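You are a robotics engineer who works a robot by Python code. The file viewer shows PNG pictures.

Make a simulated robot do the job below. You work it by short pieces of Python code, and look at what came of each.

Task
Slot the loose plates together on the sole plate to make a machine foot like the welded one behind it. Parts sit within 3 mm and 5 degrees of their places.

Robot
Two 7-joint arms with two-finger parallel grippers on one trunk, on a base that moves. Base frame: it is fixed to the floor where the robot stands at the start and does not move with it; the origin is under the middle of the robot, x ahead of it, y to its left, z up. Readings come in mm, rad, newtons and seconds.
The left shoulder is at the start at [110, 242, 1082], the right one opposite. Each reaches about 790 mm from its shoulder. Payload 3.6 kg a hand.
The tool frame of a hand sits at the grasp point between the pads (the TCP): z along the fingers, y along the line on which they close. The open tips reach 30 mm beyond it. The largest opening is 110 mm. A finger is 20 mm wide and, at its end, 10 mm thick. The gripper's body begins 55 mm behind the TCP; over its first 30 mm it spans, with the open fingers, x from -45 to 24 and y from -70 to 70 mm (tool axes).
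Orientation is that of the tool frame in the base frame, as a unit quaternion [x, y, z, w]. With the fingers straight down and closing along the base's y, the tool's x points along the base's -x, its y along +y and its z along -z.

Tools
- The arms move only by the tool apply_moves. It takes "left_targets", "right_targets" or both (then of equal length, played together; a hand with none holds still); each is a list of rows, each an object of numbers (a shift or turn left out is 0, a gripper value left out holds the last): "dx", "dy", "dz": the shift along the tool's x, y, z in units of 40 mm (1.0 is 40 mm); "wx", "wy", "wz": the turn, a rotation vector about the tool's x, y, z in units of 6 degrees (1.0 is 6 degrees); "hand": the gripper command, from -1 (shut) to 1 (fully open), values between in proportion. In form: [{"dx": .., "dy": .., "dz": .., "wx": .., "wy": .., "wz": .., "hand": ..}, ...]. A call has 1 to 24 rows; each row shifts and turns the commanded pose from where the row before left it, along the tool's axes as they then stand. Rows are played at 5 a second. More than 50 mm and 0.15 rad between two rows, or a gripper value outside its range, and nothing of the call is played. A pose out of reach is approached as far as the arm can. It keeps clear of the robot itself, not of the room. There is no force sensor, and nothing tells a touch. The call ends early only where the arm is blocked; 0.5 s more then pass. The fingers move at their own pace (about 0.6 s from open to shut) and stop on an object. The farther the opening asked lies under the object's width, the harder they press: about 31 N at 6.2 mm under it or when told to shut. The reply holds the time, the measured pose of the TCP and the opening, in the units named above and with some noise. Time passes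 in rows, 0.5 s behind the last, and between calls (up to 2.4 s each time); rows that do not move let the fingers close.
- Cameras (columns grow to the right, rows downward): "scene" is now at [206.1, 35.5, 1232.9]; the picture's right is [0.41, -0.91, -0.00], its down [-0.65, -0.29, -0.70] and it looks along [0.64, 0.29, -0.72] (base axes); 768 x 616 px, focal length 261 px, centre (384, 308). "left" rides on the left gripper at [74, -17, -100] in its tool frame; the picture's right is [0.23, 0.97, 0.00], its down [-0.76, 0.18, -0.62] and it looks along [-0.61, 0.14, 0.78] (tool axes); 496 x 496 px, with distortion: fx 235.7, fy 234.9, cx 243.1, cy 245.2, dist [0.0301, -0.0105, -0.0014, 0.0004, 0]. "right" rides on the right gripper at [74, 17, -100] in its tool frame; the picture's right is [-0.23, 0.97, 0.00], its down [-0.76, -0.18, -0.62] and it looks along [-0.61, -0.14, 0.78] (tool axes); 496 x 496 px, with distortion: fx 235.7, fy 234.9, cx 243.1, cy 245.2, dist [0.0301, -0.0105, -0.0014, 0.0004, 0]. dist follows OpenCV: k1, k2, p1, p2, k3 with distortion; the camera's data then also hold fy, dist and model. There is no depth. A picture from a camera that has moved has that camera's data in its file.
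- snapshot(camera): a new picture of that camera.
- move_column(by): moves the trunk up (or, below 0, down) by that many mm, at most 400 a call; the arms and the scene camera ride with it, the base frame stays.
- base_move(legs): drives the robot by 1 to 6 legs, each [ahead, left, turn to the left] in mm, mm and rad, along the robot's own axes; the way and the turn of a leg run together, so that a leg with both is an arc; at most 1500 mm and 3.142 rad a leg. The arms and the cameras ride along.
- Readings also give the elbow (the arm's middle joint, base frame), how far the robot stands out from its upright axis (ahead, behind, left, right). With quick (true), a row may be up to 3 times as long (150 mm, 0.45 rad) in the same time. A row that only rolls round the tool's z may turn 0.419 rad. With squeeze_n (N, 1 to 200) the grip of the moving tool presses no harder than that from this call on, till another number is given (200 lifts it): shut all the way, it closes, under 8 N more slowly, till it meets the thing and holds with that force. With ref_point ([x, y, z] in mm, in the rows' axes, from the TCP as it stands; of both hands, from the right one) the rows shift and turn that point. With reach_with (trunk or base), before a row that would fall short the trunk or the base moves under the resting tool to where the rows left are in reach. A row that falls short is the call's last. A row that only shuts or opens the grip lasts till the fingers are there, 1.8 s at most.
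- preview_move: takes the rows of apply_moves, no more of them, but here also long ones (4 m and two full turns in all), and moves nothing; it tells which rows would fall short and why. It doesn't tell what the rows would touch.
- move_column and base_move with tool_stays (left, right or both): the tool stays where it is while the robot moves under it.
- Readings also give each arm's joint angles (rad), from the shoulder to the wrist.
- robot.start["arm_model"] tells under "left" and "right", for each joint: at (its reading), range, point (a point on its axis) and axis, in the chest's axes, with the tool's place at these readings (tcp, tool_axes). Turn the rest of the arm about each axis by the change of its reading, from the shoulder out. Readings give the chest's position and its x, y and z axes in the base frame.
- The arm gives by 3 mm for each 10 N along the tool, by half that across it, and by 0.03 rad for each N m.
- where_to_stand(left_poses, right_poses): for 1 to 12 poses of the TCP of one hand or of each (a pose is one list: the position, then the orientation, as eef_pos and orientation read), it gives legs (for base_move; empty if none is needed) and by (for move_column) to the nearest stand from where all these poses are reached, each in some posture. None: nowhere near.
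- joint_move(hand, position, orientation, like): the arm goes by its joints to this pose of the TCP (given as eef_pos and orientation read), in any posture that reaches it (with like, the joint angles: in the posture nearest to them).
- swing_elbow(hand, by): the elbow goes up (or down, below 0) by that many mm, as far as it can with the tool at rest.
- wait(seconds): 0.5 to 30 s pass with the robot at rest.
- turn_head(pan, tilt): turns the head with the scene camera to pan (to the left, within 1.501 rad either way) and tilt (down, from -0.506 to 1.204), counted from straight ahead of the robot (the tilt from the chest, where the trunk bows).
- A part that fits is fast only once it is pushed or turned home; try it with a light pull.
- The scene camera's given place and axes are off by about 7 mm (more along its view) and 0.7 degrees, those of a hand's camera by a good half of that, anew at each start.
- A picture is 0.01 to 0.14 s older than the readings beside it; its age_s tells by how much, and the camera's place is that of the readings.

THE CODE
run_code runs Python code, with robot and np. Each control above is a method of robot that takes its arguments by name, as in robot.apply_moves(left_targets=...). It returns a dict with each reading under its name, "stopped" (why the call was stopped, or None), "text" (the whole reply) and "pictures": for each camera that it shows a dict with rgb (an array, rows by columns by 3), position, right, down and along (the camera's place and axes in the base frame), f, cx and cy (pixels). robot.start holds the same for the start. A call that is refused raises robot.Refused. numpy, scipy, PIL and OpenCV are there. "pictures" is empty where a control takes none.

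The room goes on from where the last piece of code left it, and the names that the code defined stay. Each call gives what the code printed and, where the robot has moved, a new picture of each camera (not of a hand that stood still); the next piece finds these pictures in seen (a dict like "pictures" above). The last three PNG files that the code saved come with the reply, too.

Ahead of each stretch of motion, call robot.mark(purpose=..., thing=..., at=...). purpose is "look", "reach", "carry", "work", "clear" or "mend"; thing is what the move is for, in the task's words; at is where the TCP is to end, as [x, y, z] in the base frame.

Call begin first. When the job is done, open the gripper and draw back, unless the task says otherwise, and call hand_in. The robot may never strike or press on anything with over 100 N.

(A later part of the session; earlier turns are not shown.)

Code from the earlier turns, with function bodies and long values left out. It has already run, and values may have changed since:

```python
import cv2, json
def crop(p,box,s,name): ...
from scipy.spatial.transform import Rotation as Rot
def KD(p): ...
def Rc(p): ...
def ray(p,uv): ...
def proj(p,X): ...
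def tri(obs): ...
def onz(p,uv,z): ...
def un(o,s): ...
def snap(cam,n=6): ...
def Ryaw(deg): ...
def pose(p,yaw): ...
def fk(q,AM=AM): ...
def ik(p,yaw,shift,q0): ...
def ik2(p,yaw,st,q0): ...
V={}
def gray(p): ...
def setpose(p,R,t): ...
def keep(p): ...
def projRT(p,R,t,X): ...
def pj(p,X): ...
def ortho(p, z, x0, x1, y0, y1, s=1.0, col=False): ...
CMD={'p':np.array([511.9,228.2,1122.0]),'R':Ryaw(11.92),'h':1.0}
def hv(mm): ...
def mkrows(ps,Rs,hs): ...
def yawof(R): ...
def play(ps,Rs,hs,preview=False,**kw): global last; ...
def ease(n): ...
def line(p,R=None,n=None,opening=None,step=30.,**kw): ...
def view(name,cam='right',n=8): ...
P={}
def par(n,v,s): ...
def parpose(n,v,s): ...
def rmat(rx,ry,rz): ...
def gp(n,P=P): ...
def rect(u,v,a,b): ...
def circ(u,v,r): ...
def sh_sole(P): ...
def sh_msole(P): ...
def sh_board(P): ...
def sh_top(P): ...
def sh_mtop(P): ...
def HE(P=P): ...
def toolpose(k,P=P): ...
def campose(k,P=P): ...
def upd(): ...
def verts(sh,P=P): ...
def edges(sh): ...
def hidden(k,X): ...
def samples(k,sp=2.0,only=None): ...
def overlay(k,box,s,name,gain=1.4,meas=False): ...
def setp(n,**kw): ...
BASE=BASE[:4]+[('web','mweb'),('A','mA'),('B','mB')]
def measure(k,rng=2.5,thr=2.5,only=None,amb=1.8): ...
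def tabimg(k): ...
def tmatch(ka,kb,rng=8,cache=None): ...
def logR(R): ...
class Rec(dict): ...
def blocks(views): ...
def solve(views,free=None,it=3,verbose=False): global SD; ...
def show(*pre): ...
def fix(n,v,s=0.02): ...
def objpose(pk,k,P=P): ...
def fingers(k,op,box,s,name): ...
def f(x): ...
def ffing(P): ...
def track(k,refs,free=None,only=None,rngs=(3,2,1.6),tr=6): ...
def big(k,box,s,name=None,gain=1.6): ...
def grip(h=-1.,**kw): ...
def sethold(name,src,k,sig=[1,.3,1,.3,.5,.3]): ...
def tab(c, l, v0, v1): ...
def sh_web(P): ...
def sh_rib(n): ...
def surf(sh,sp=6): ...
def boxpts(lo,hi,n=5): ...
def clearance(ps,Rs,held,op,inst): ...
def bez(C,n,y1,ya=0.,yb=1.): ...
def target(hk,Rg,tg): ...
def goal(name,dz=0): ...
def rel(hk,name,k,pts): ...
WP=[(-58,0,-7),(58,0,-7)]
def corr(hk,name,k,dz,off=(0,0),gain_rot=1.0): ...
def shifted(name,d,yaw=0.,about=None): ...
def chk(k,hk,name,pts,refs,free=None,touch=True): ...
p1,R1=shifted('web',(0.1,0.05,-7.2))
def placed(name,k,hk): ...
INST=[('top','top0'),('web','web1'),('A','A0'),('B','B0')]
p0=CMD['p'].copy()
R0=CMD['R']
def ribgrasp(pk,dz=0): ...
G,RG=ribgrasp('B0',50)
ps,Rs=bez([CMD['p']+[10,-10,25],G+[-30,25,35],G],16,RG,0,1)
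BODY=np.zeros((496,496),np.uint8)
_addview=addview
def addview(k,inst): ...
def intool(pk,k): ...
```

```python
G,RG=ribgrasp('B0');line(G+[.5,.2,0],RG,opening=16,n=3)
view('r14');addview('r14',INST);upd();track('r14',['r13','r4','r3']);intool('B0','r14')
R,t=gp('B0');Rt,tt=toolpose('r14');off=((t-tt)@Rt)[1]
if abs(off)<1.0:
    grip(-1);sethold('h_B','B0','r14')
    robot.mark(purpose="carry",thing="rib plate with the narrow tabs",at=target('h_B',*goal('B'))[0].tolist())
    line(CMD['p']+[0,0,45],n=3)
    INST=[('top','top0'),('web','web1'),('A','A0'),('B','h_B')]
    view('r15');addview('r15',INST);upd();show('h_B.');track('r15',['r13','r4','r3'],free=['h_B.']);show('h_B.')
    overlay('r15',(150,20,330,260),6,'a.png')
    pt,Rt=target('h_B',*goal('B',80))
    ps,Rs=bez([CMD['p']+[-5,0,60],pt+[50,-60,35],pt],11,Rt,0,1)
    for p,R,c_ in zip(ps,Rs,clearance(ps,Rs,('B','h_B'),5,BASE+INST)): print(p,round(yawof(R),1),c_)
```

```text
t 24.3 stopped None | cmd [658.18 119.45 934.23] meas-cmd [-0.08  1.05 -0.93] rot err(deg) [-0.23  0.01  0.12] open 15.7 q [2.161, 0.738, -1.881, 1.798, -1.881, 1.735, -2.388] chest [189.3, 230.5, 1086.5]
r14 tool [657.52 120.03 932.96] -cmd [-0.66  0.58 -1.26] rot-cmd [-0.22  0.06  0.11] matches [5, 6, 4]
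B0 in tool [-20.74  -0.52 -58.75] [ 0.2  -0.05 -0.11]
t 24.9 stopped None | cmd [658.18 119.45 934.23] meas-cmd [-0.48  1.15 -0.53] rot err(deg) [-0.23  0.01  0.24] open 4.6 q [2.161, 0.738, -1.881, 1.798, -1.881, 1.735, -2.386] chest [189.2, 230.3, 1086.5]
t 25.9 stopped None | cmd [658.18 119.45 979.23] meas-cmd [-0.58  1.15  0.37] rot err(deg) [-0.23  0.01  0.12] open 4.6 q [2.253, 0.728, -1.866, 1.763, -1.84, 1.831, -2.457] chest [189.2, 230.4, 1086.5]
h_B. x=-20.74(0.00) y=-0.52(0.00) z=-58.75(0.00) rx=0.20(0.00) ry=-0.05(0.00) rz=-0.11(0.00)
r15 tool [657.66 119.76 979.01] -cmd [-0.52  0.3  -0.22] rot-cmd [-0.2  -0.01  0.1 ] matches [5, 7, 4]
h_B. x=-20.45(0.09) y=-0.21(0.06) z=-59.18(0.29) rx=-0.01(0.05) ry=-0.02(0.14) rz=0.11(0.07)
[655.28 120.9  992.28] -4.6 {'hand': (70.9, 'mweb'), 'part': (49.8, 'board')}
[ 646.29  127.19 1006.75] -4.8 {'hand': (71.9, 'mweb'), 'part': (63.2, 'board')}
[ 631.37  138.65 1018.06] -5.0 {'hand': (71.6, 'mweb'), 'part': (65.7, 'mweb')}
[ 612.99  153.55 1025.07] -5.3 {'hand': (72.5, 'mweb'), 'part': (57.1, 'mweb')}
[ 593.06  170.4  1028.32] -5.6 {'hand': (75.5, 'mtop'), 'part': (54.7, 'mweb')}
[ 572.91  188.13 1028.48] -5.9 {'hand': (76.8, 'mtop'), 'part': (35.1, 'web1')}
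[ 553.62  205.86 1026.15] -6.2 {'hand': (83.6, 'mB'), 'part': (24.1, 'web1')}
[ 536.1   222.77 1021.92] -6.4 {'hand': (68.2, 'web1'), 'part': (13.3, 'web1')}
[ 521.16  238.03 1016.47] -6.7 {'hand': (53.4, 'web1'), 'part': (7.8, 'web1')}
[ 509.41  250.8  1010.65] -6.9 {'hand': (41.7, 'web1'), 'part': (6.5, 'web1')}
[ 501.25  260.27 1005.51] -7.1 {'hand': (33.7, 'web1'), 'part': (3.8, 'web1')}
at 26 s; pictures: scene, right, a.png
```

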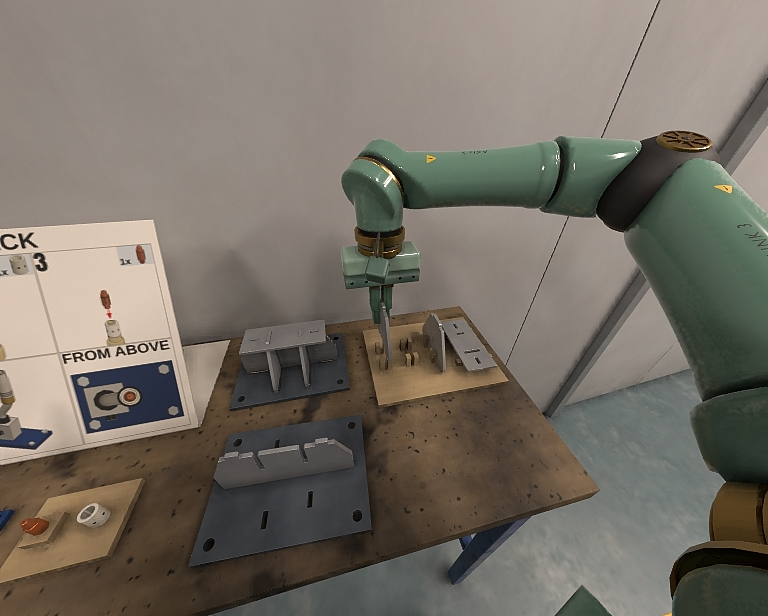

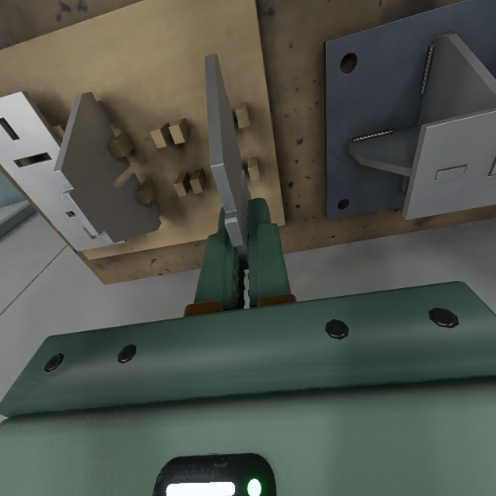

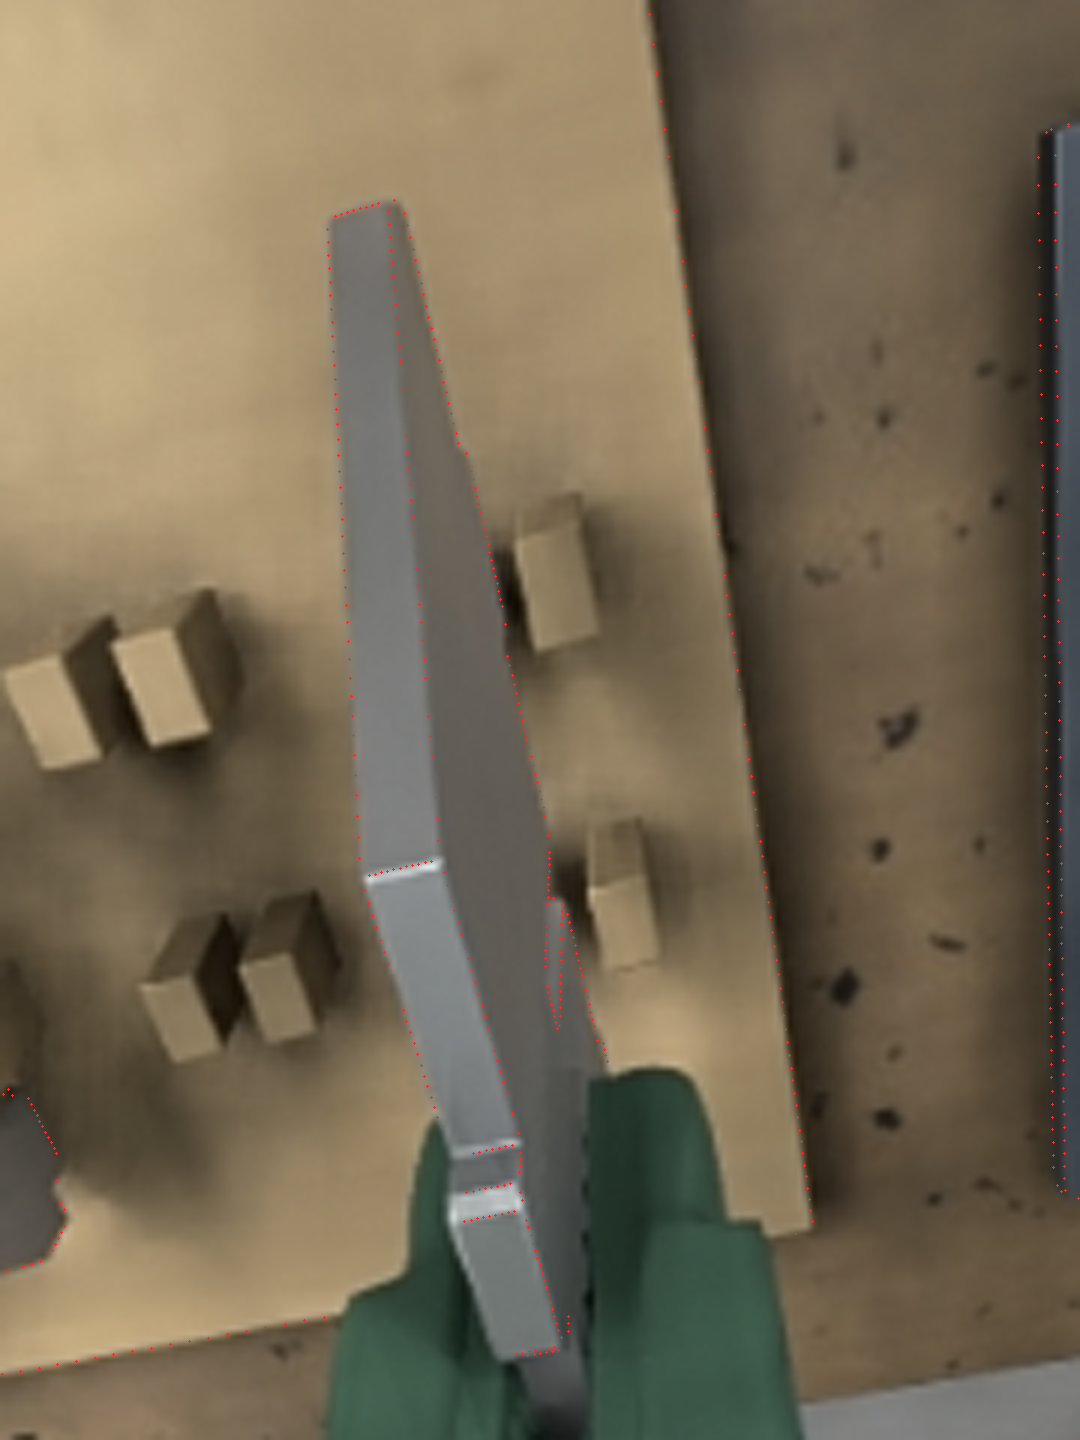

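```python
pt,Rt=target('h_B',*goal('B',84))
ps,Rs=bez([CMD['p']+[-5,0,65],pt+[12,-12,55],pt],12,Rt,0,1)
print([c_['part'] for c_ in clearance(ps,Rs,('B','h_B'),5,BASE+INST)])
play(ps,Rs,[None]*len(ps))
BP=[(-30,0,-7),(30,0,-7),(0,0,35)]
view('r16');addview('r16',INST);upd();track('r16',['r1','r2','r7'],free=['h_B.','web1.']);rel('h_B','B','r16',BP);rel('web1','web','r16',WP+[(25,0,70)]);show('h_B.')
overlay('r16',(0,0,496,330),3,'a.png')
```

```text
[(49.6, 'board'), (62.3, 'board'), (65.5, 'mweb'), (58.3, 'mweb'), (55.1, 'mweb'), (50.7, 'web1'), (41.0, 'web1'), (33.9, 'web1'), (28.4, 'web1'), (22.1, 'web1'), (18.4, 'web1'), (7.6, 'web1')]
t 28.8 stopped None | cmd [ 501.25  260.27 1009.51] meas-cmd [0.25 0.43 0.69] rot err(deg) [-0.14 -0.01 -0.22] open 4.6 q [2.253, 0.358, -1.616, 1.986, -1.737, 1.829, -1.777] chest [189.2, 230.4, 1086.5]
r16 tool [ 501.36  260.47 1009.52] -cmd [0.11 0.2  0.01] rot-cmd [-0.17  0.01 -0.1 ] matches [51, 34, 4]
r16 part-goal in the goal axes: origin [ 0.05  0.07 84.05] rot [-0.16  0.03 -0.07] | [ 0.05  0.09 84.06] [ 0.05  0.02 84.03] [ 0.07  0.17 84.05]
r16 part-goal in the goal axes: origin [-0.15 -0.32  0.29] rot [0.11 0.1  0.01] | [-0.16 -0.32  0.39] [-0.16 -0.29  0.19] [-0.03 -0.44  0.24]
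h_B. x=-20.49(0.09) y=-0.20(0.06) z=-59.14(0.29) rx=0.00(0.05) ry=0.02(0.14) rz=0.14(0.07)
at 29 s; pictures: scene, right, a.png
```

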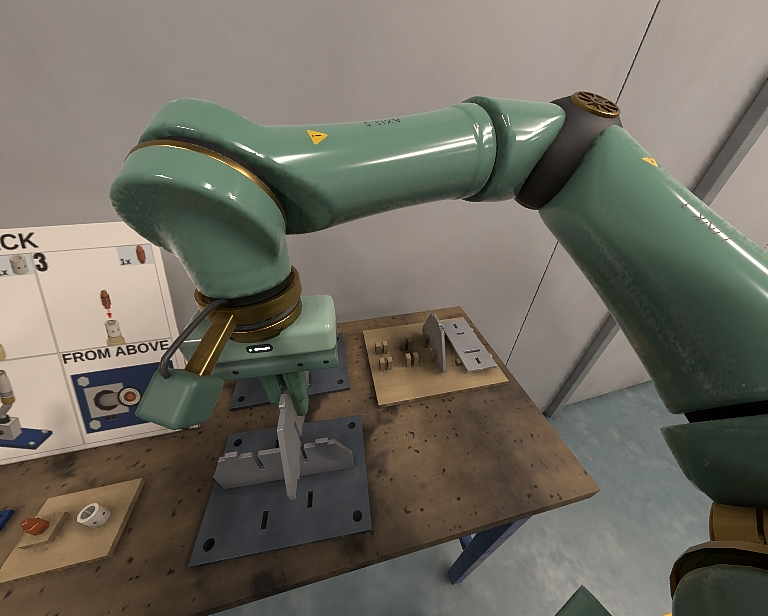

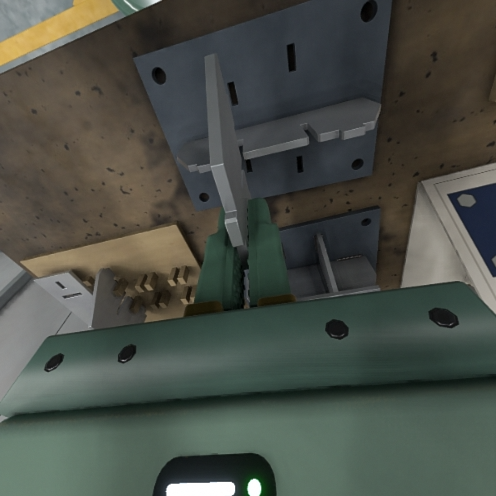

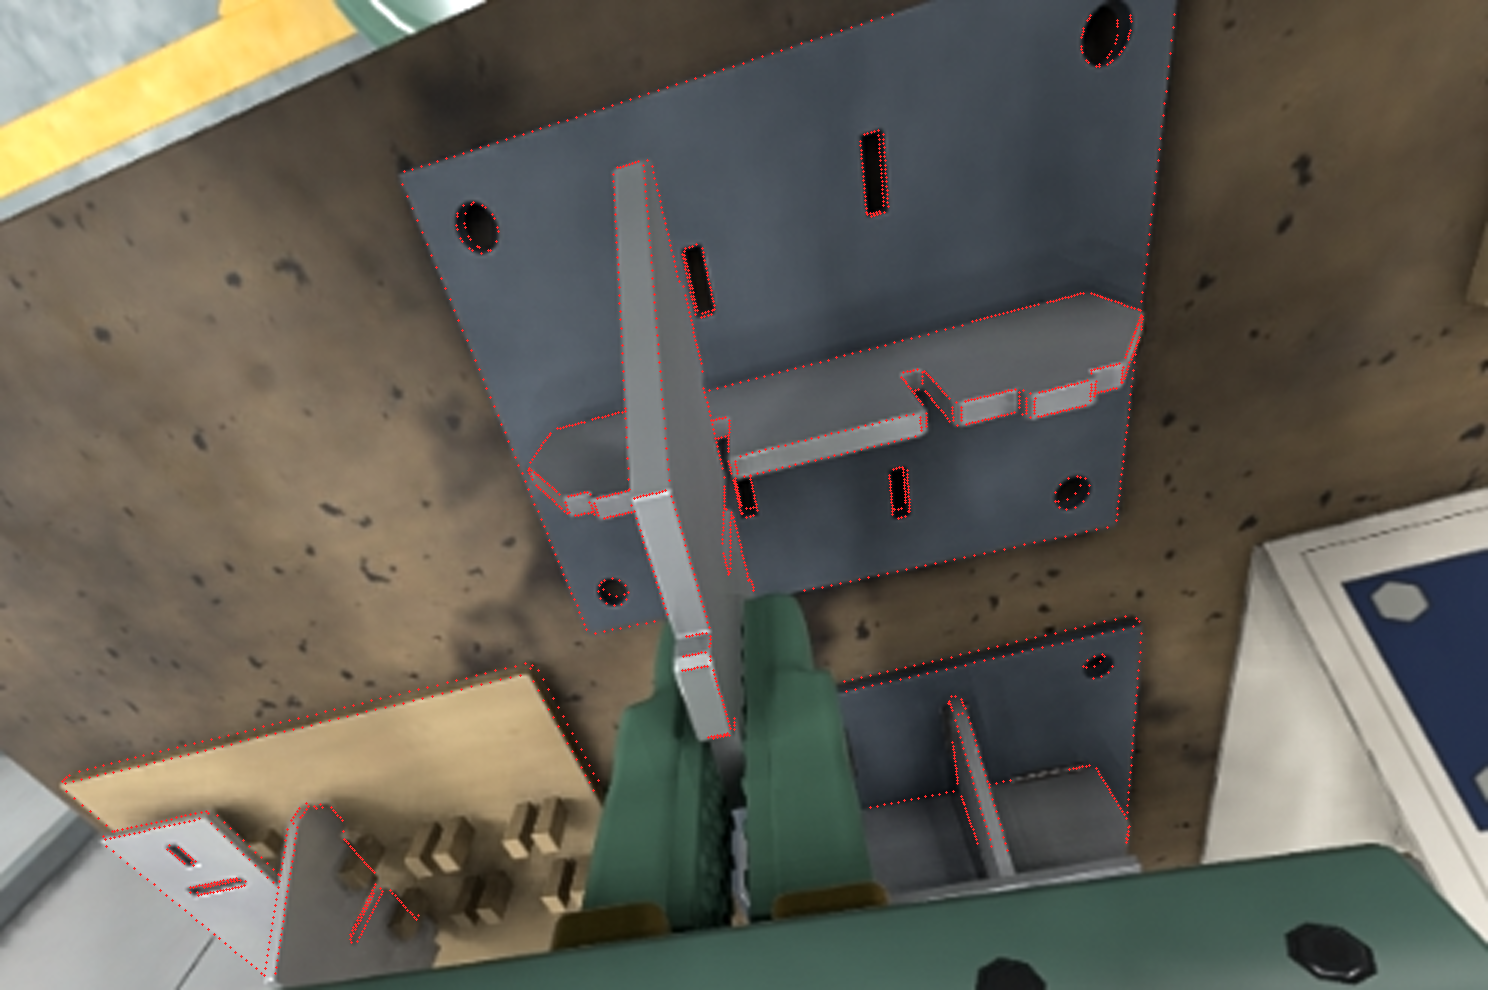

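```python
p1,R1=shifted('B',(-.3,0,-43));line(p1,R1,n=4)
chk('r17','h_B','B',BP,['r16','r1','r2'])
```

```text
t 30.0 stopped None | cmd [500.95 260.32 966.51] meas-cmd [0.35 0.68 0.49] rot err(deg) [-0.14 -0.01 -0.22] open 4.6 q [2.173, 0.354, -1.665, 2.035, -1.805, 1.752, -1.702] chest [189.1, 230.5, 1086.5]
r17 tool [500.46 260.62 966.68] -cmd [-0.49  0.3   0.17] rot-cmd [-0.17  0.05 -0.1 ] matches [38, 40, 26]
r17 part-goal in the goal axes: origin [-0.9   0.1  41.21] rot [-0.16  0.07 -0.06] | [-0.91  0.12 41.25] [-0.91  0.05 41.18] [-0.86  0.2  41.21]
at 30 s; pictures: scene, right
```

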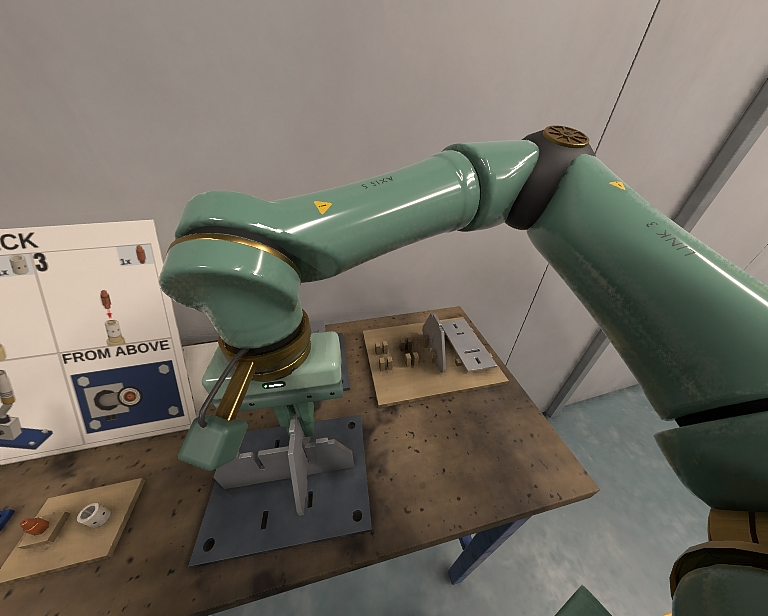

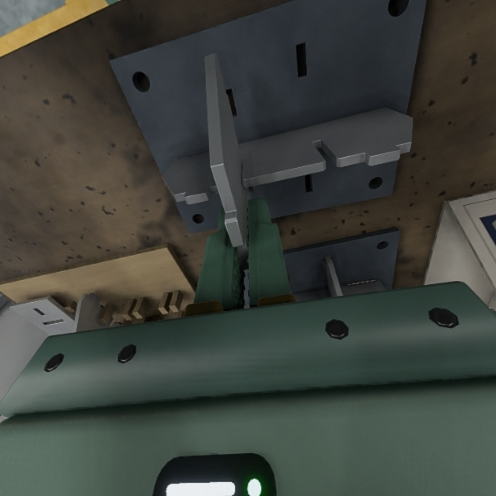

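```python
Q=[shifted('B',(.55,-.05,-d)) for d in (4,9,17,25,30,33.5,36.5)]
play([q[0] for q in Q],[q[1] for q in Q],[None]*len(Q))
chk('r18','h_B','B',BP,['r16','r1','r2'],free=['h_B.']);show('h_B.')
overlay('r18',(100,20,430,260),4,'a.png')
```

```text
t 31.5 stopped None | cmd [501.49 260.21 930.01] meas-cmd [-0.79  1.09  1.89] rot err(deg) [-0.14 -0.01 -0.22] open 4.6 q [2.108, 0.349, -1.714, 2.058, -1.868, 1.693, -1.649] chest [189.4, 230.4, 1086.6]
r18 tool [500.94 260.7  931.85] -cmd [-0.55  0.49  1.84] rot-cmd [-0.12  0.16 -0.1 ] matches [23, 25, 21]
r18 part-goal in the goal axes: origin [-0.55  0.26  6.39] rot [-0.14  0.21 -0.09] | [-0.57  0.29  6.49] [-0.57  0.2   6.28] [-0.42  0.34  6.39]
h_B. x=-20.50(0.07) y=-0.21(0.05) z=-59.19(0.22) rx=-0.01(0.04) ry=0.05(0.11) rz=0.12(0.06)
at 32 s; pictures: scene, right, a.png
```

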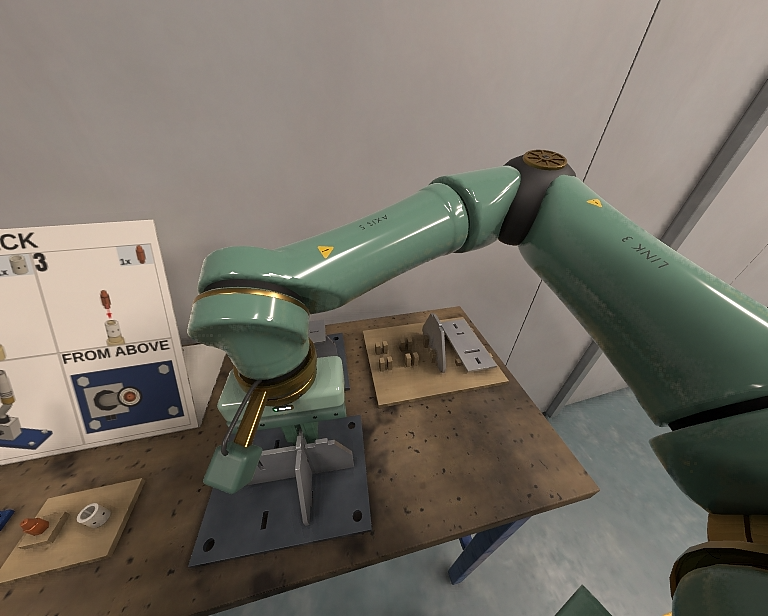

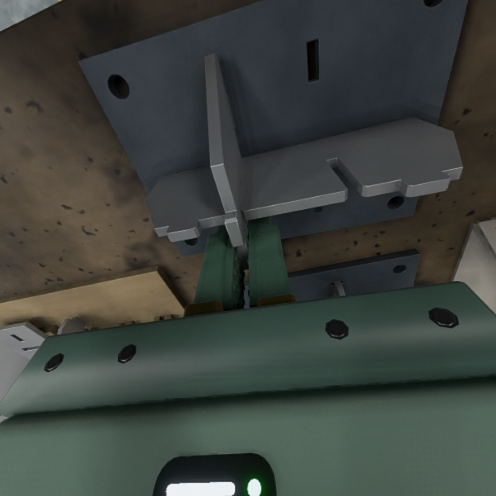

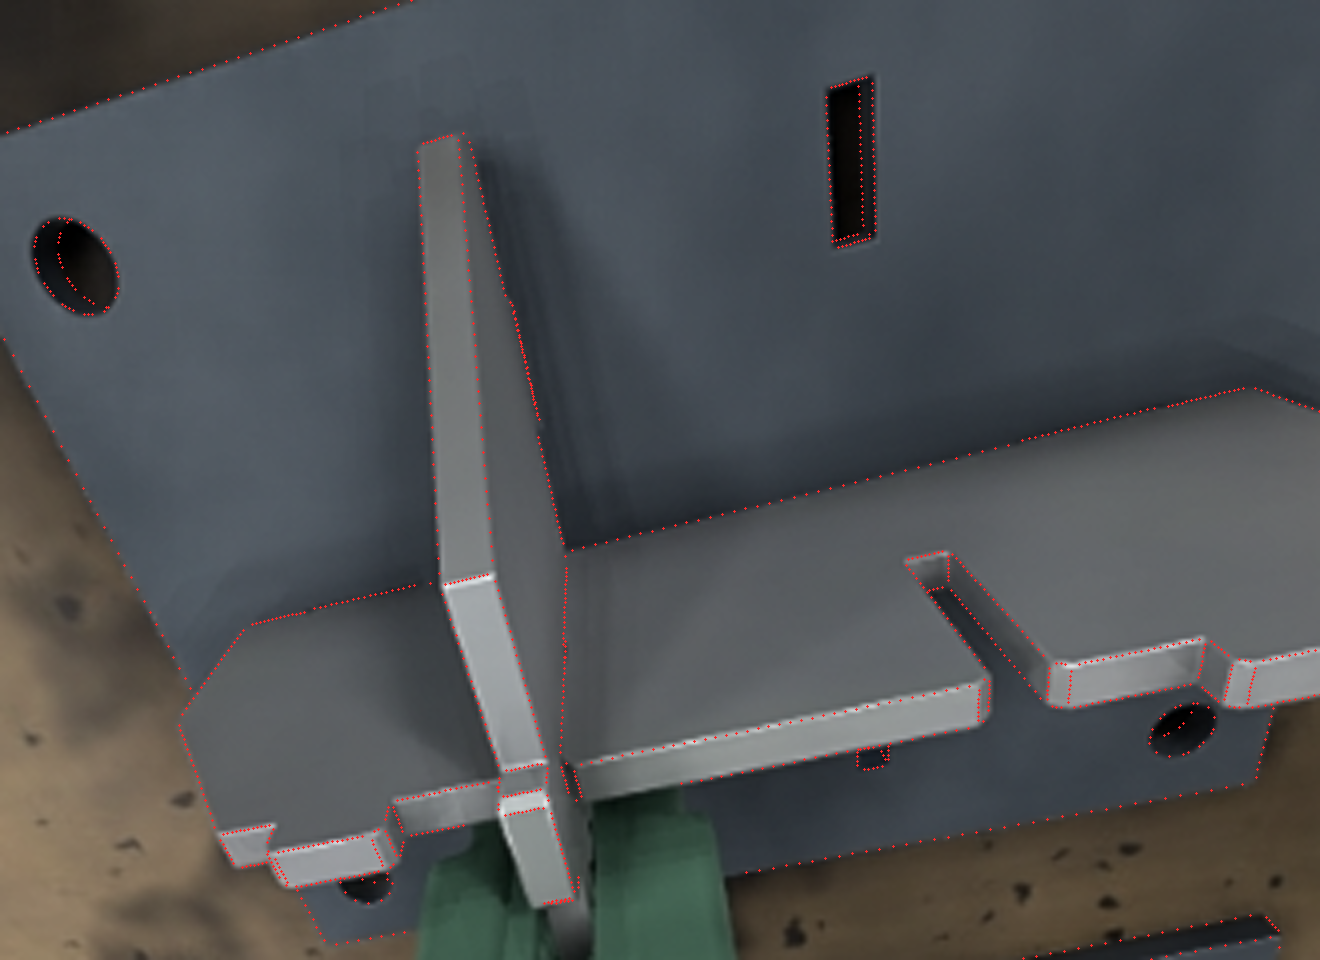

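```python
Q=[shifted('B',d,y) for d,y in (((.2,-.3,0),.03),((.3,-.6,-.3),.06))]
play([q[0] for q in Q],[q[1] for q in Q],[None]*len(Q))
chk('r19','h_B','B',BP,['r16','r1','r2'])
```

```text
t 32.0 stopped None | cmd [501.71 259.58 929.71] meas-cmd [-0.81  1.52  1.99] rot err(deg) [-0.14 -0.01 -0.28] open 4.6 q [2.107, 0.351, -1.714, 2.059, -1.869, 1.691, -1.649] chest [189.3, 230.5, 1086.5]
r19 tool [500.94 260.63 931.49] -cmd [-0.78  1.05  1.78] rot-cmd [-0.06  0.06 -0.2 ] matches [23, 25, 21]
r19 part-goal in the goal axes: origin [-0.45  0.27  5.99] rot [-0.06  0.12 -0.13] | [-0.46  0.33  6.05] [-0.46  0.2   5.93] [-0.38  0.31  5.99]
at 32 s; pictures: scene
```

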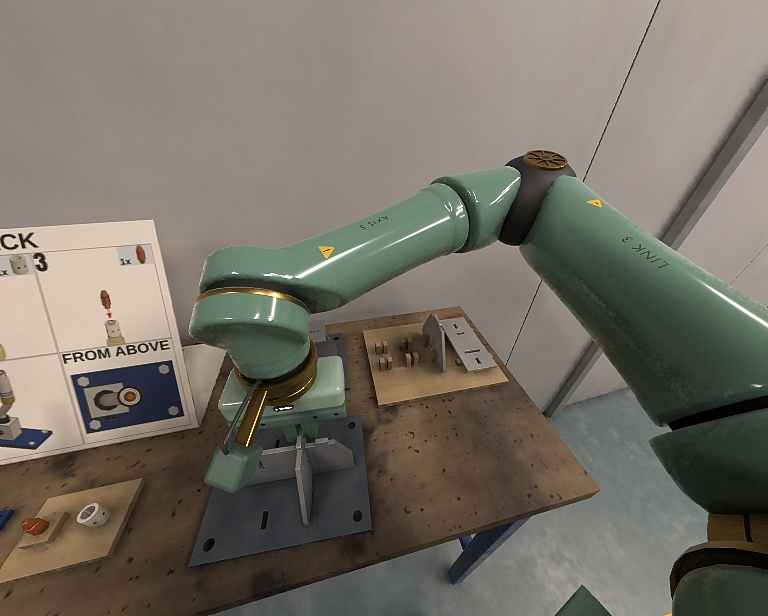

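```python
Q=[shifted('B',d,y) for d,y in (((.1,-.6,0),.1),((.1,-.7,-1),.15),((0,0,-2.5),.1))]
play([q[0] for q in Q],[q[1] for q in Q],[None]*len(Q))
chk('r20','h_B','B',BP,['r16','r1','r2'],free=['h_B.']);show('h_B.','board.z','B0.z','A0.z','web0.z','H','td')
```

```text
t 32.8 stopped None | cmd [501.71 259.58 927.21] meas-cmd [-1.11  1.22  1.39] rot err(deg) [-0.15 -0.24 -0.15] open 4.6 q [2.101, 0.351, -1.719, 2.065, -1.878, 1.686, -1.642] chest [189.3, 230.6, 1086.5]
r20 tool [500.69 260.29 928.19] -cmd [-1.02  0.71  0.98] rot-cmd [-0.03 -0.11 -0.18] matches [21, 22, 18]
r20 part-goal in the goal axes: origin [-0.48 -0.11  2.65] rot [-0.03 -0.06 -0.03] | [-0.47 -0.1   2.62] [-0.47 -0.13  2.68] [-0.51 -0.09  2.65]
h_B. x=-20.49(0.07) y=-0.23(0.05) z=-59.16(0.22) rx=-0.02(0.04) ry=0.04(0.11) rz=0.10(0.06)
board.z =866.88(0.00)
B0.z =874.23(0.00)
A0.z =874.25(0.00)
web0.z =874.19(0.00)
H =70.42(0.00)
td =6.60(0.00)
at 33 s; pictures: scene, right
```

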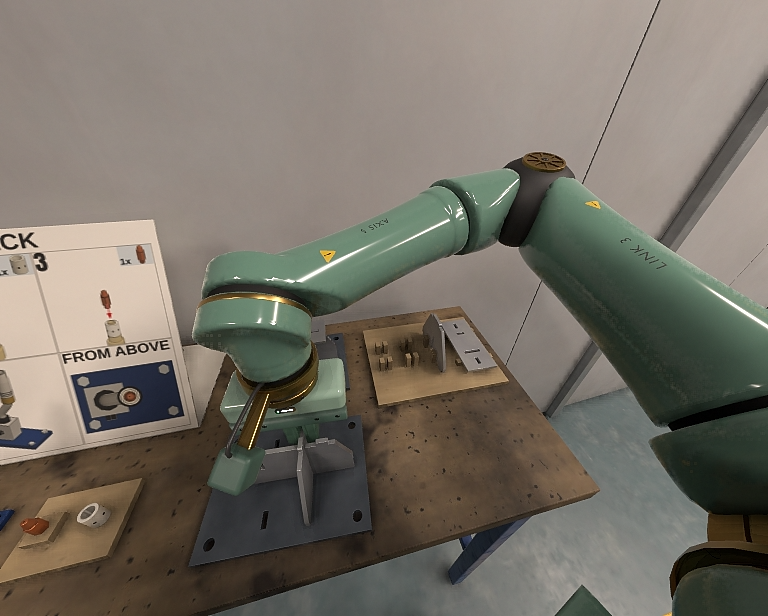

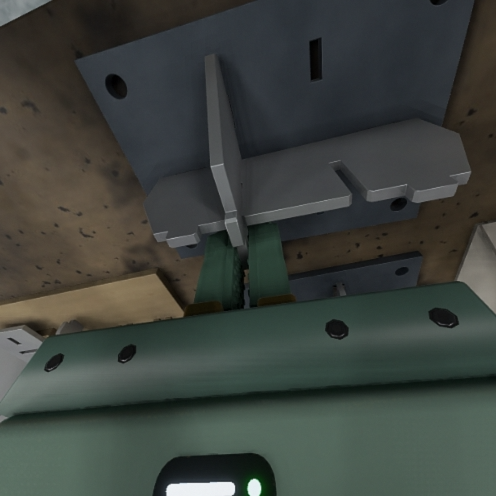

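```python
p1,R1=shifted('B',(-.2,.3,-5.2));robot.mark(purpose="work",thing="rib plate with the narrow tabs",at=p1.tolist())
line(p1,R1,n=2)
chk('r21','h_B','B',BP,['r16','r1','r2'],free=['h_B.']);show('h_B.')
overlay('r21',(100,20,480,280),4,'a.png')
```

```text
t 33.4 stopped None | cmd [501.55 259.9  922.01] meas-cmd [-0.65  0.7   4.29] rot err(deg) [-0.03 -0.02 -0.26] open 4.6 q [2.096, 0.351, -1.723, 2.063, -1.881, 1.681, -1.642] chest [189.0, 230.4, 1086.7]
r21 tool [500.82 260.19 925.8 ] -cmd [-0.74  0.28  3.79] rot-cmd [ 0.03  0.02 -0.21] matches [20, 21, 18]
r21 part-goal in the goal axes: origin [-0.48 -0.11  0.31] rot [ 0.03  0.09 -0.03] | [-0.49 -0.09  0.35] [-0.49 -0.13  0.26] [-0.43 -0.13  0.31]
h_B. x=-20.49(0.07) y=-0.21(0.05) z=-59.16(0.22) rx=-0.01(0.04) ry=0.05(0.11) rz=0.13(0.06)
at 33 s; pictures: scene, a.png
```

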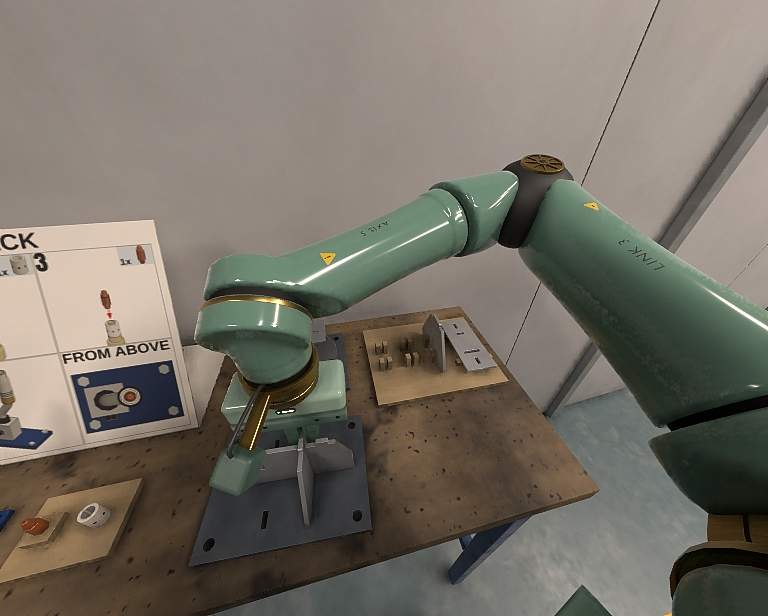

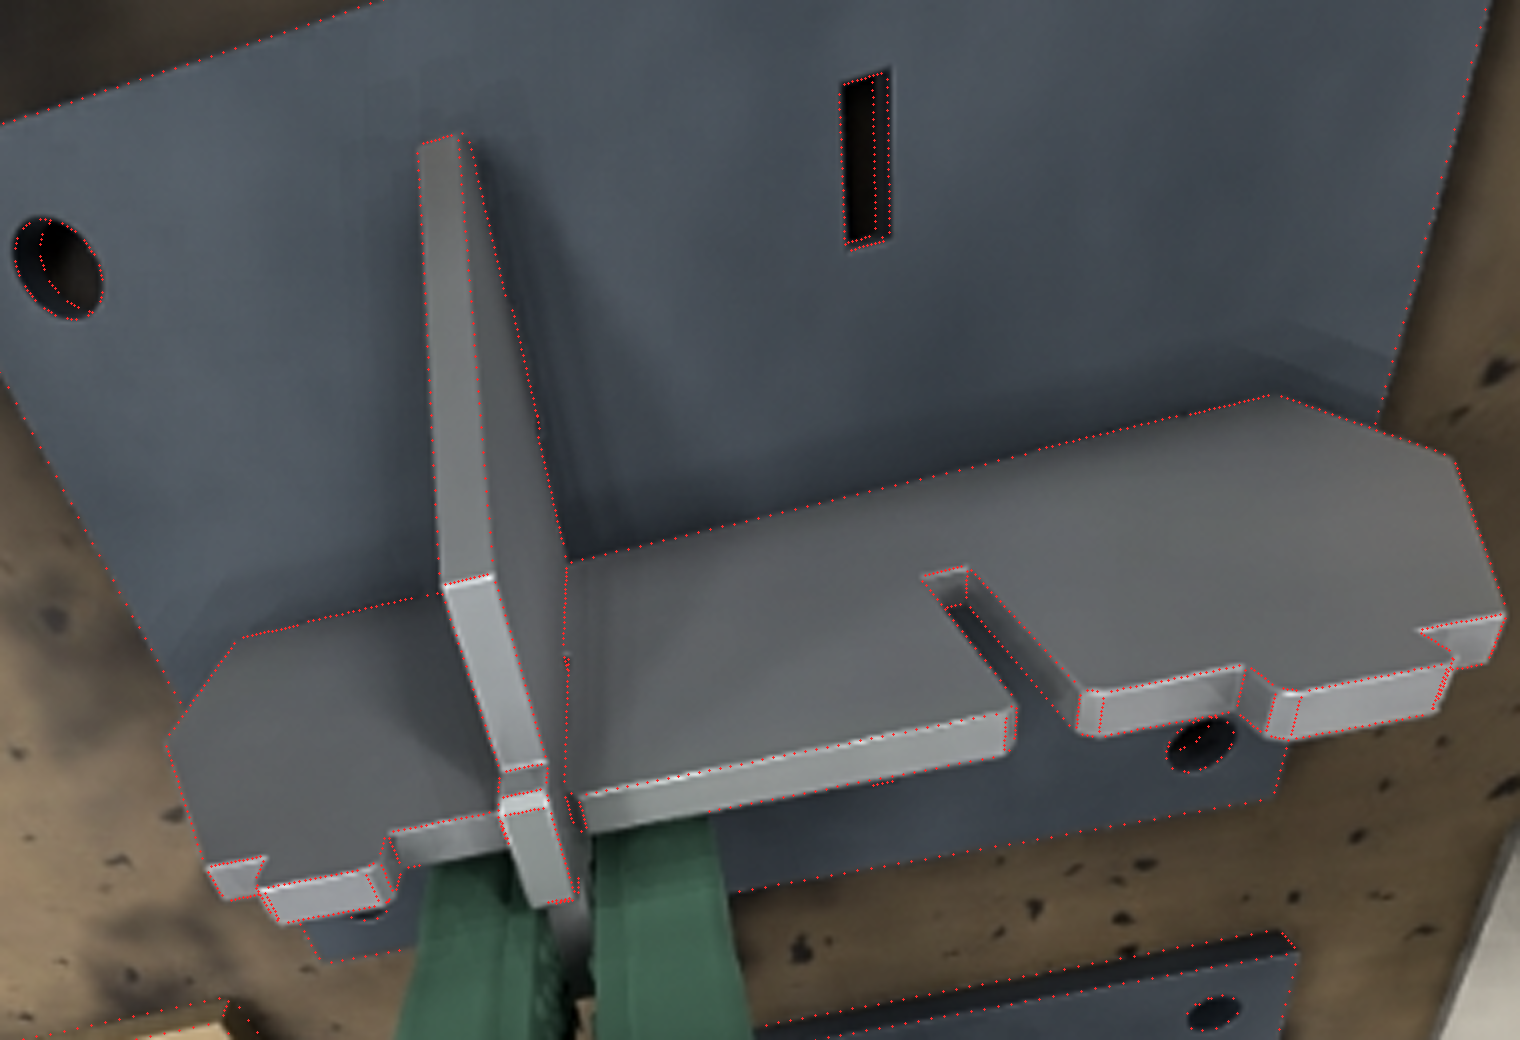

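```python
placed('B1','r21','h_B')
INST=[('top','top0'),('web','web1'),('A','A0'),('B','B1')]
p0=CMD['p'].copy();R0=CMD['R']
robot.mark(purpose="clear",thing="rib plate with the narrow tabs",at=(p0+[0,0,60]).tolist())
play([p0+[-.3,.2,3],p0+[-.5,.3,3.5],p0+[-.3,.3,13],p0+[0,0,35],p0+[0,0,60]],[R0]*5,[hv(14),hv(24),hv(28),None,None])
view('r22');addview('r22',INST);upd();track('r22',['r16','r1','r2'],free=['web1.','B1.']);rel('web1','web','r22',WP);rel('B1','B','r22',BP)
G,RG=ribgrasp('A0',50)
ps,Rs=bez([CMD['p']+[8,-12,30],G+[-20,35,35],G],11,RG,0,1)
cl=clearance(ps,Rs,None,28,BASE+INST);print([c_['hand'] for c_ in cl])
if min(c_['hand'][0] for c_ in cl)>8:
    robot.mark(purpose="reach",thing="rib plate with the wide tabs",at=ribgrasp('A0')[0].tolist())
    play(ps,Rs,[None]*len(ps))
    view('r23');addview('r23',INST);upd();track('r23',['r3','r4','r2'],free=['A0.']);intool('A0','r23');show('A0.')
    overlay('r23',(0,0,496,330),3,'a.png')
```

```text
t 34.9 stopped None | cmd [501.55 259.9  982.01] meas-cmd [-1.35 -1.    0.59] rot err(deg) [-0.02  0.1  -0.26] open 27.9 q [2.204, 0.363, -1.649, 2.025, -1.775, 1.773, -1.73] chest [189.1, 230.5, 1086.5]
r22 tool [501.   259.25 982.31] -cmd [-0.55 -0.65  0.29] rot-cmd [ 0.    0.1  -0.21] matches [44, 44, 31]
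r22 part-goal in the goal axes: origin [-0.12 -0.28  0.12] rot [0.12 0.1  0.01] | [-0.13 -0.27  0.22] [-0.13 -0.26  0.02]
r22 part-goal in the goal axes: origin [-0.39 -0.31  0.14] rot [-0.13  0.05 -0.08] | [-0.4  -0.29  0.16] [-0.4  -0.37  0.11] [-0.36 -0.24  0.14]
[(14.6, 'B1'), (20.2, 'B1'), (26.6, 'B1'), (40.1, 'B1'), (62.3, 'B1'), (78.1, 'A0'), (54.2, 'A0'), (32.8, 'A0'), (18.2, 'A0'), (11.6, 'A0'), (9.3, 'A0')]
t 37.5 stopped None | cmd [650.41  23.86 984.25] meas-cmd [-0.61 -0.36  0.35] rot err(deg) [-0.34  0.13 -0.17] open 27.9 q [2.346, 0.997, -1.943, 1.873, -1.899, 1.902, -2.642] chest [189.1, 230.4, 1086.5]
r23 tool [649.75  24.29 983.65] -cmd [-0.66  0.43 -0.6 ] rot-cmd [-0.19  0.11 -0.11] matches [3, 4, 4]
A0 in tool [ -19.99   -0.82 -109.73] [-0.07 -0.09  0.17]
A0. x=629.54(0.09) y=24.72(0.08) z=873.97(0.17) rx=-0.27(0.05) ry=0.01(0.07) rz=-4.46(0.07)
at 37 s; pictures: scene, right, a.png
```

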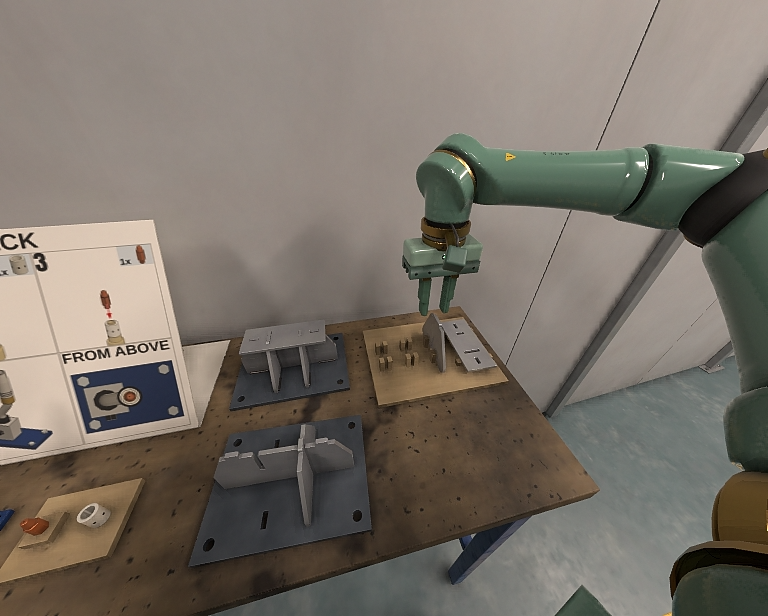

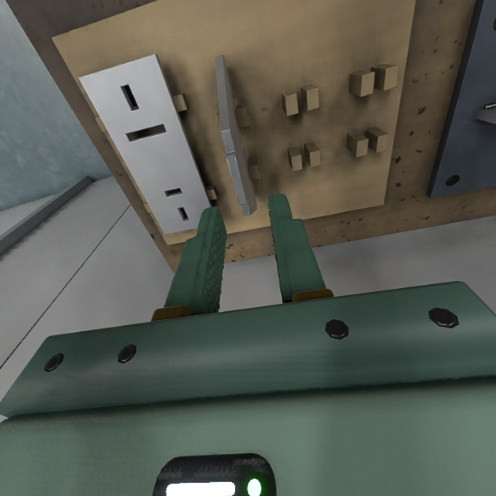

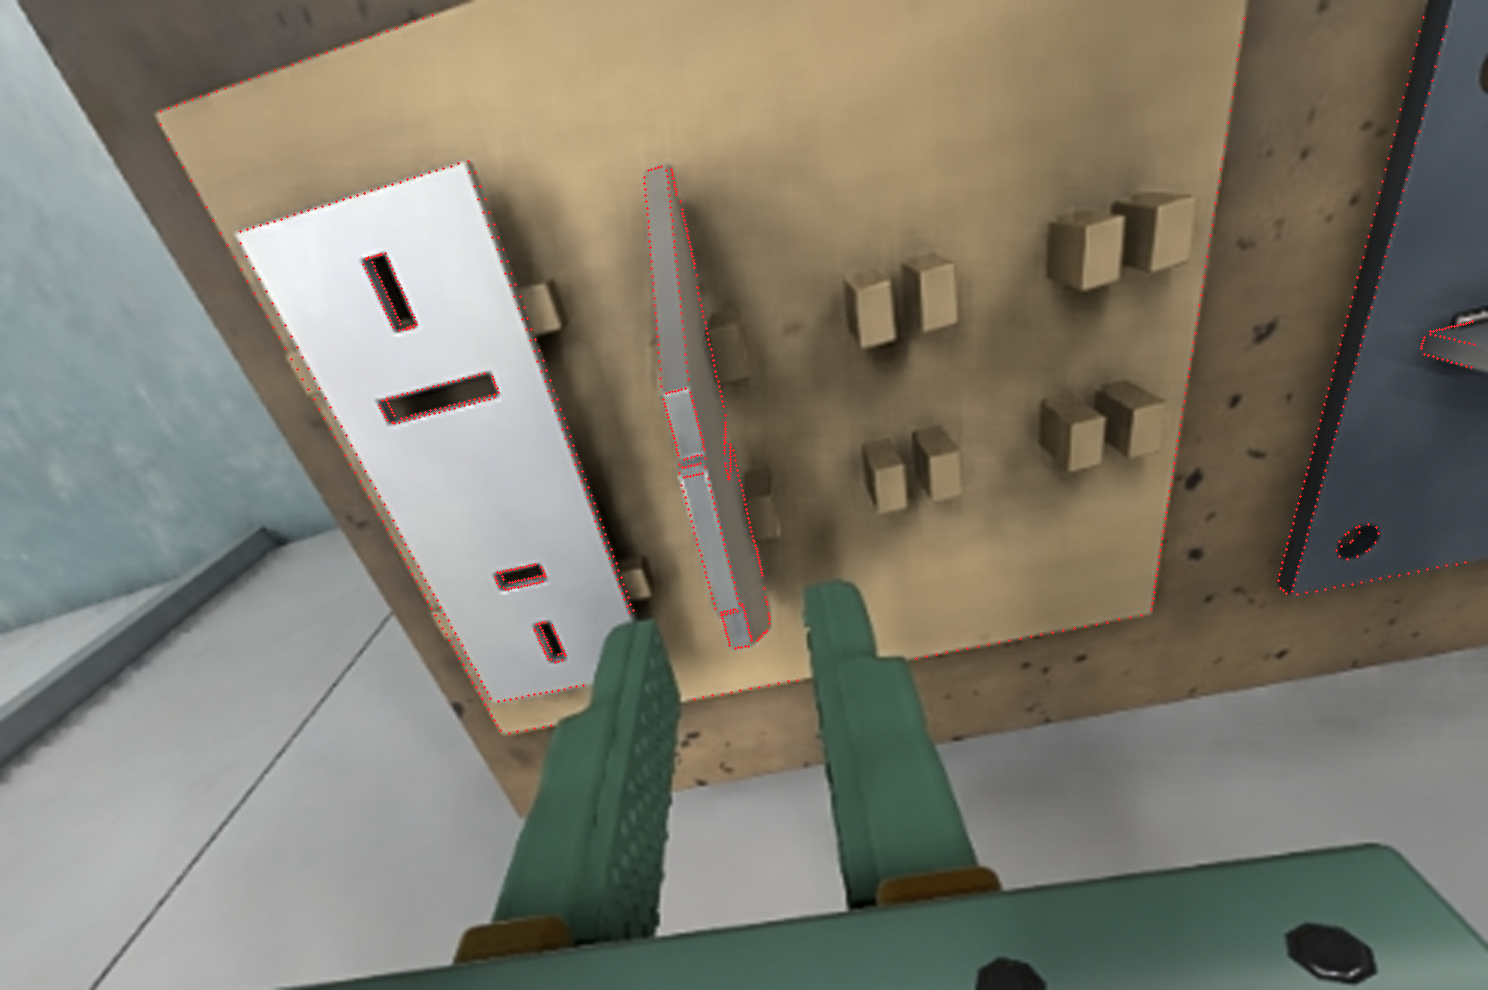

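```python
G,RG=ribgrasp('A0');line(G+[.6,-.3,.5],RG,opening=16,n=3)
view('r24');addview('r24',INST);upd();track('r24',['r23','r4','r3']);intool('A0','r24')
R,t=gp('A0');Rt,tt=toolpose('r24');off=((t-tt)@Rt)[1]
if abs(off)<1.1:
    grip(-1);sethold('h_A','A0','r24')
    robot.mark(purpose="carry",thing="rib plate with the wide tabs",at=target('h_A',*goal('A'))[0].tolist())
    line(CMD['p']+[0,0,45],n=3)
    INST=[('top','top0'),('web','web1'),('A','h_A'),('B','B1')]
    view('r25');addview('r25',INST);upd();show('h_A.');track('r25',['r23','r4','r3'],free=['h_A.']);show('h_A.')
    overlay('r25',(150,20,330,260),5,'a.png')
    pt,Rt=target('h_A',*goal('A',85))
    ps,Rs=bez([CMD['p']+[-15,25,65],pt+[10,-25,65],pt],14,Rt,0,1)
    for p,R,c_ in zip(ps,Rs,clearance(ps,Rs,('A','h_A'),5,BASE+INST)): print(p,round(yawof(R),1),c_)
```

```text
t 38.4 stopped None | cmd [651.11  23.07 934.46] meas-cmd [-0.51  1.03  0.54] rot err(deg) [-0.11  0.12 -0.13] open 15.7 q [2.234, 1.014, -1.951, 1.906, -1.934, 1.785, -2.567] chest [189.2, 230.4, 1086.5]
r24 tool [650.48  23.48 934.  ] -cmd [-0.63  0.41 -0.46] rot-cmd [-0.25  0.16 -0.17] matches [0, 0, 0]
A0 in tool [-20.82  -0.18 -60.09] [-0.01 -0.13  0.17]
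t 39.0 stopped None | cmd [651.11  23.07 934.46] meas-cmd [-2.01  1.33 -0.26] rot err(deg) [-0.11  0.12 -0.13] open 4.7 q [2.236, 1.018, -1.951, 1.908, -1.934, 1.785, -2.567] chest [189.2, 230.4, 1086.5]
t 40.1 stopped None | cmd [651.11  23.07 979.46] meas-cmd [-0.61  0.13  0.94] rot err(deg) [-0.11  0.12 -0.13] open 4.8 q [2.332, 1.0, -1.934, 1.874, -1.908, 1.901, -2.641] chest [189.3, 230.2, 1086.5]
h_A. x=-20.82(0.00) y=-0.18(0.00) z=-60.09(0.00) rx=-0.01(0.00) ry=-0.13(0.00) rz=0.17(0.00)
r25 tool [650.37  23.19 979.41] -cmd [-0.74  0.12 -0.06] rot-cmd [-0.21  0.15 -0.19] matches [4, 4, 3]
h_A. x=-20.38(0.11) y=-0.17(0.06) z=-60.16(0.27) rx=-0.01(0.05) ry=-0.15(0.12) rz=0.05(0.08)
[646.92  30.53 991.73] -4.6 {'hand': (75.8, 'top0'), 'part': (48.8, 'board')}
[ 639.76   43.98 1004.01] -4.8 {'hand': (90.4, 'top0'), 'part': (61.0, 'board')}
[ 630.24   62.27 1015.12] -4.9 {'hand': (107.4, 'top0'), 'part': (73.0, 'board')}
[ 618.97   84.21 1024.75] -5.1 {'hand': (120.6, 'board'), 'part': (83.8, 'board')}
[ 606.44  108.84 1032.8 ] -5.3 {'hand': (111.9, 'mweb'), 'part': (93.1, 'board')}
[ 593.06  135.28 1039.16] -5.5 {'hand': (104.6, 'mtop'), 'part': (83.5, 'web1')}
[ 579.26  162.74 1043.74] -5.8 {'hand': (97.9, 'mtop'), 'part': (60.4, 'web1')}
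[ 565.41  190.43 1046.4 ] -6.0 {'hand': (90.9, 'B1'), 'part': (43.0, 'web1')}
[ 551.91  217.57 1047.  ] -6.2 {'hand': (77.7, 'B1'), 'part': (37.7, 'web1')}
[ 539.19  243.32 1045.3 ] -6.4 {'hand': (72.4, 'B1'), 'part': (35.7, 'web1')}
[ 527.7   266.79 1041.04] -6.6 {'hand': (68.1, 'B1'), 'part': (31.6, 'B1')}
[ 518.01  286.85 1033.85] -6.8 {'hand': (62.5, 'B1'), 'part': (30.5, 'web1')}
[ 510.95  301.84 1023.51] -6.9 {'hand': (52.2, 'web1'), 'part': (20.4, 'web1')}
[ 507.42  309.87 1011.46] -7.1 {'hand': (39.4, 'web1'), 'part': (8.5, 'web1')}
at 40 s; pictures: scene, right, a.png
```

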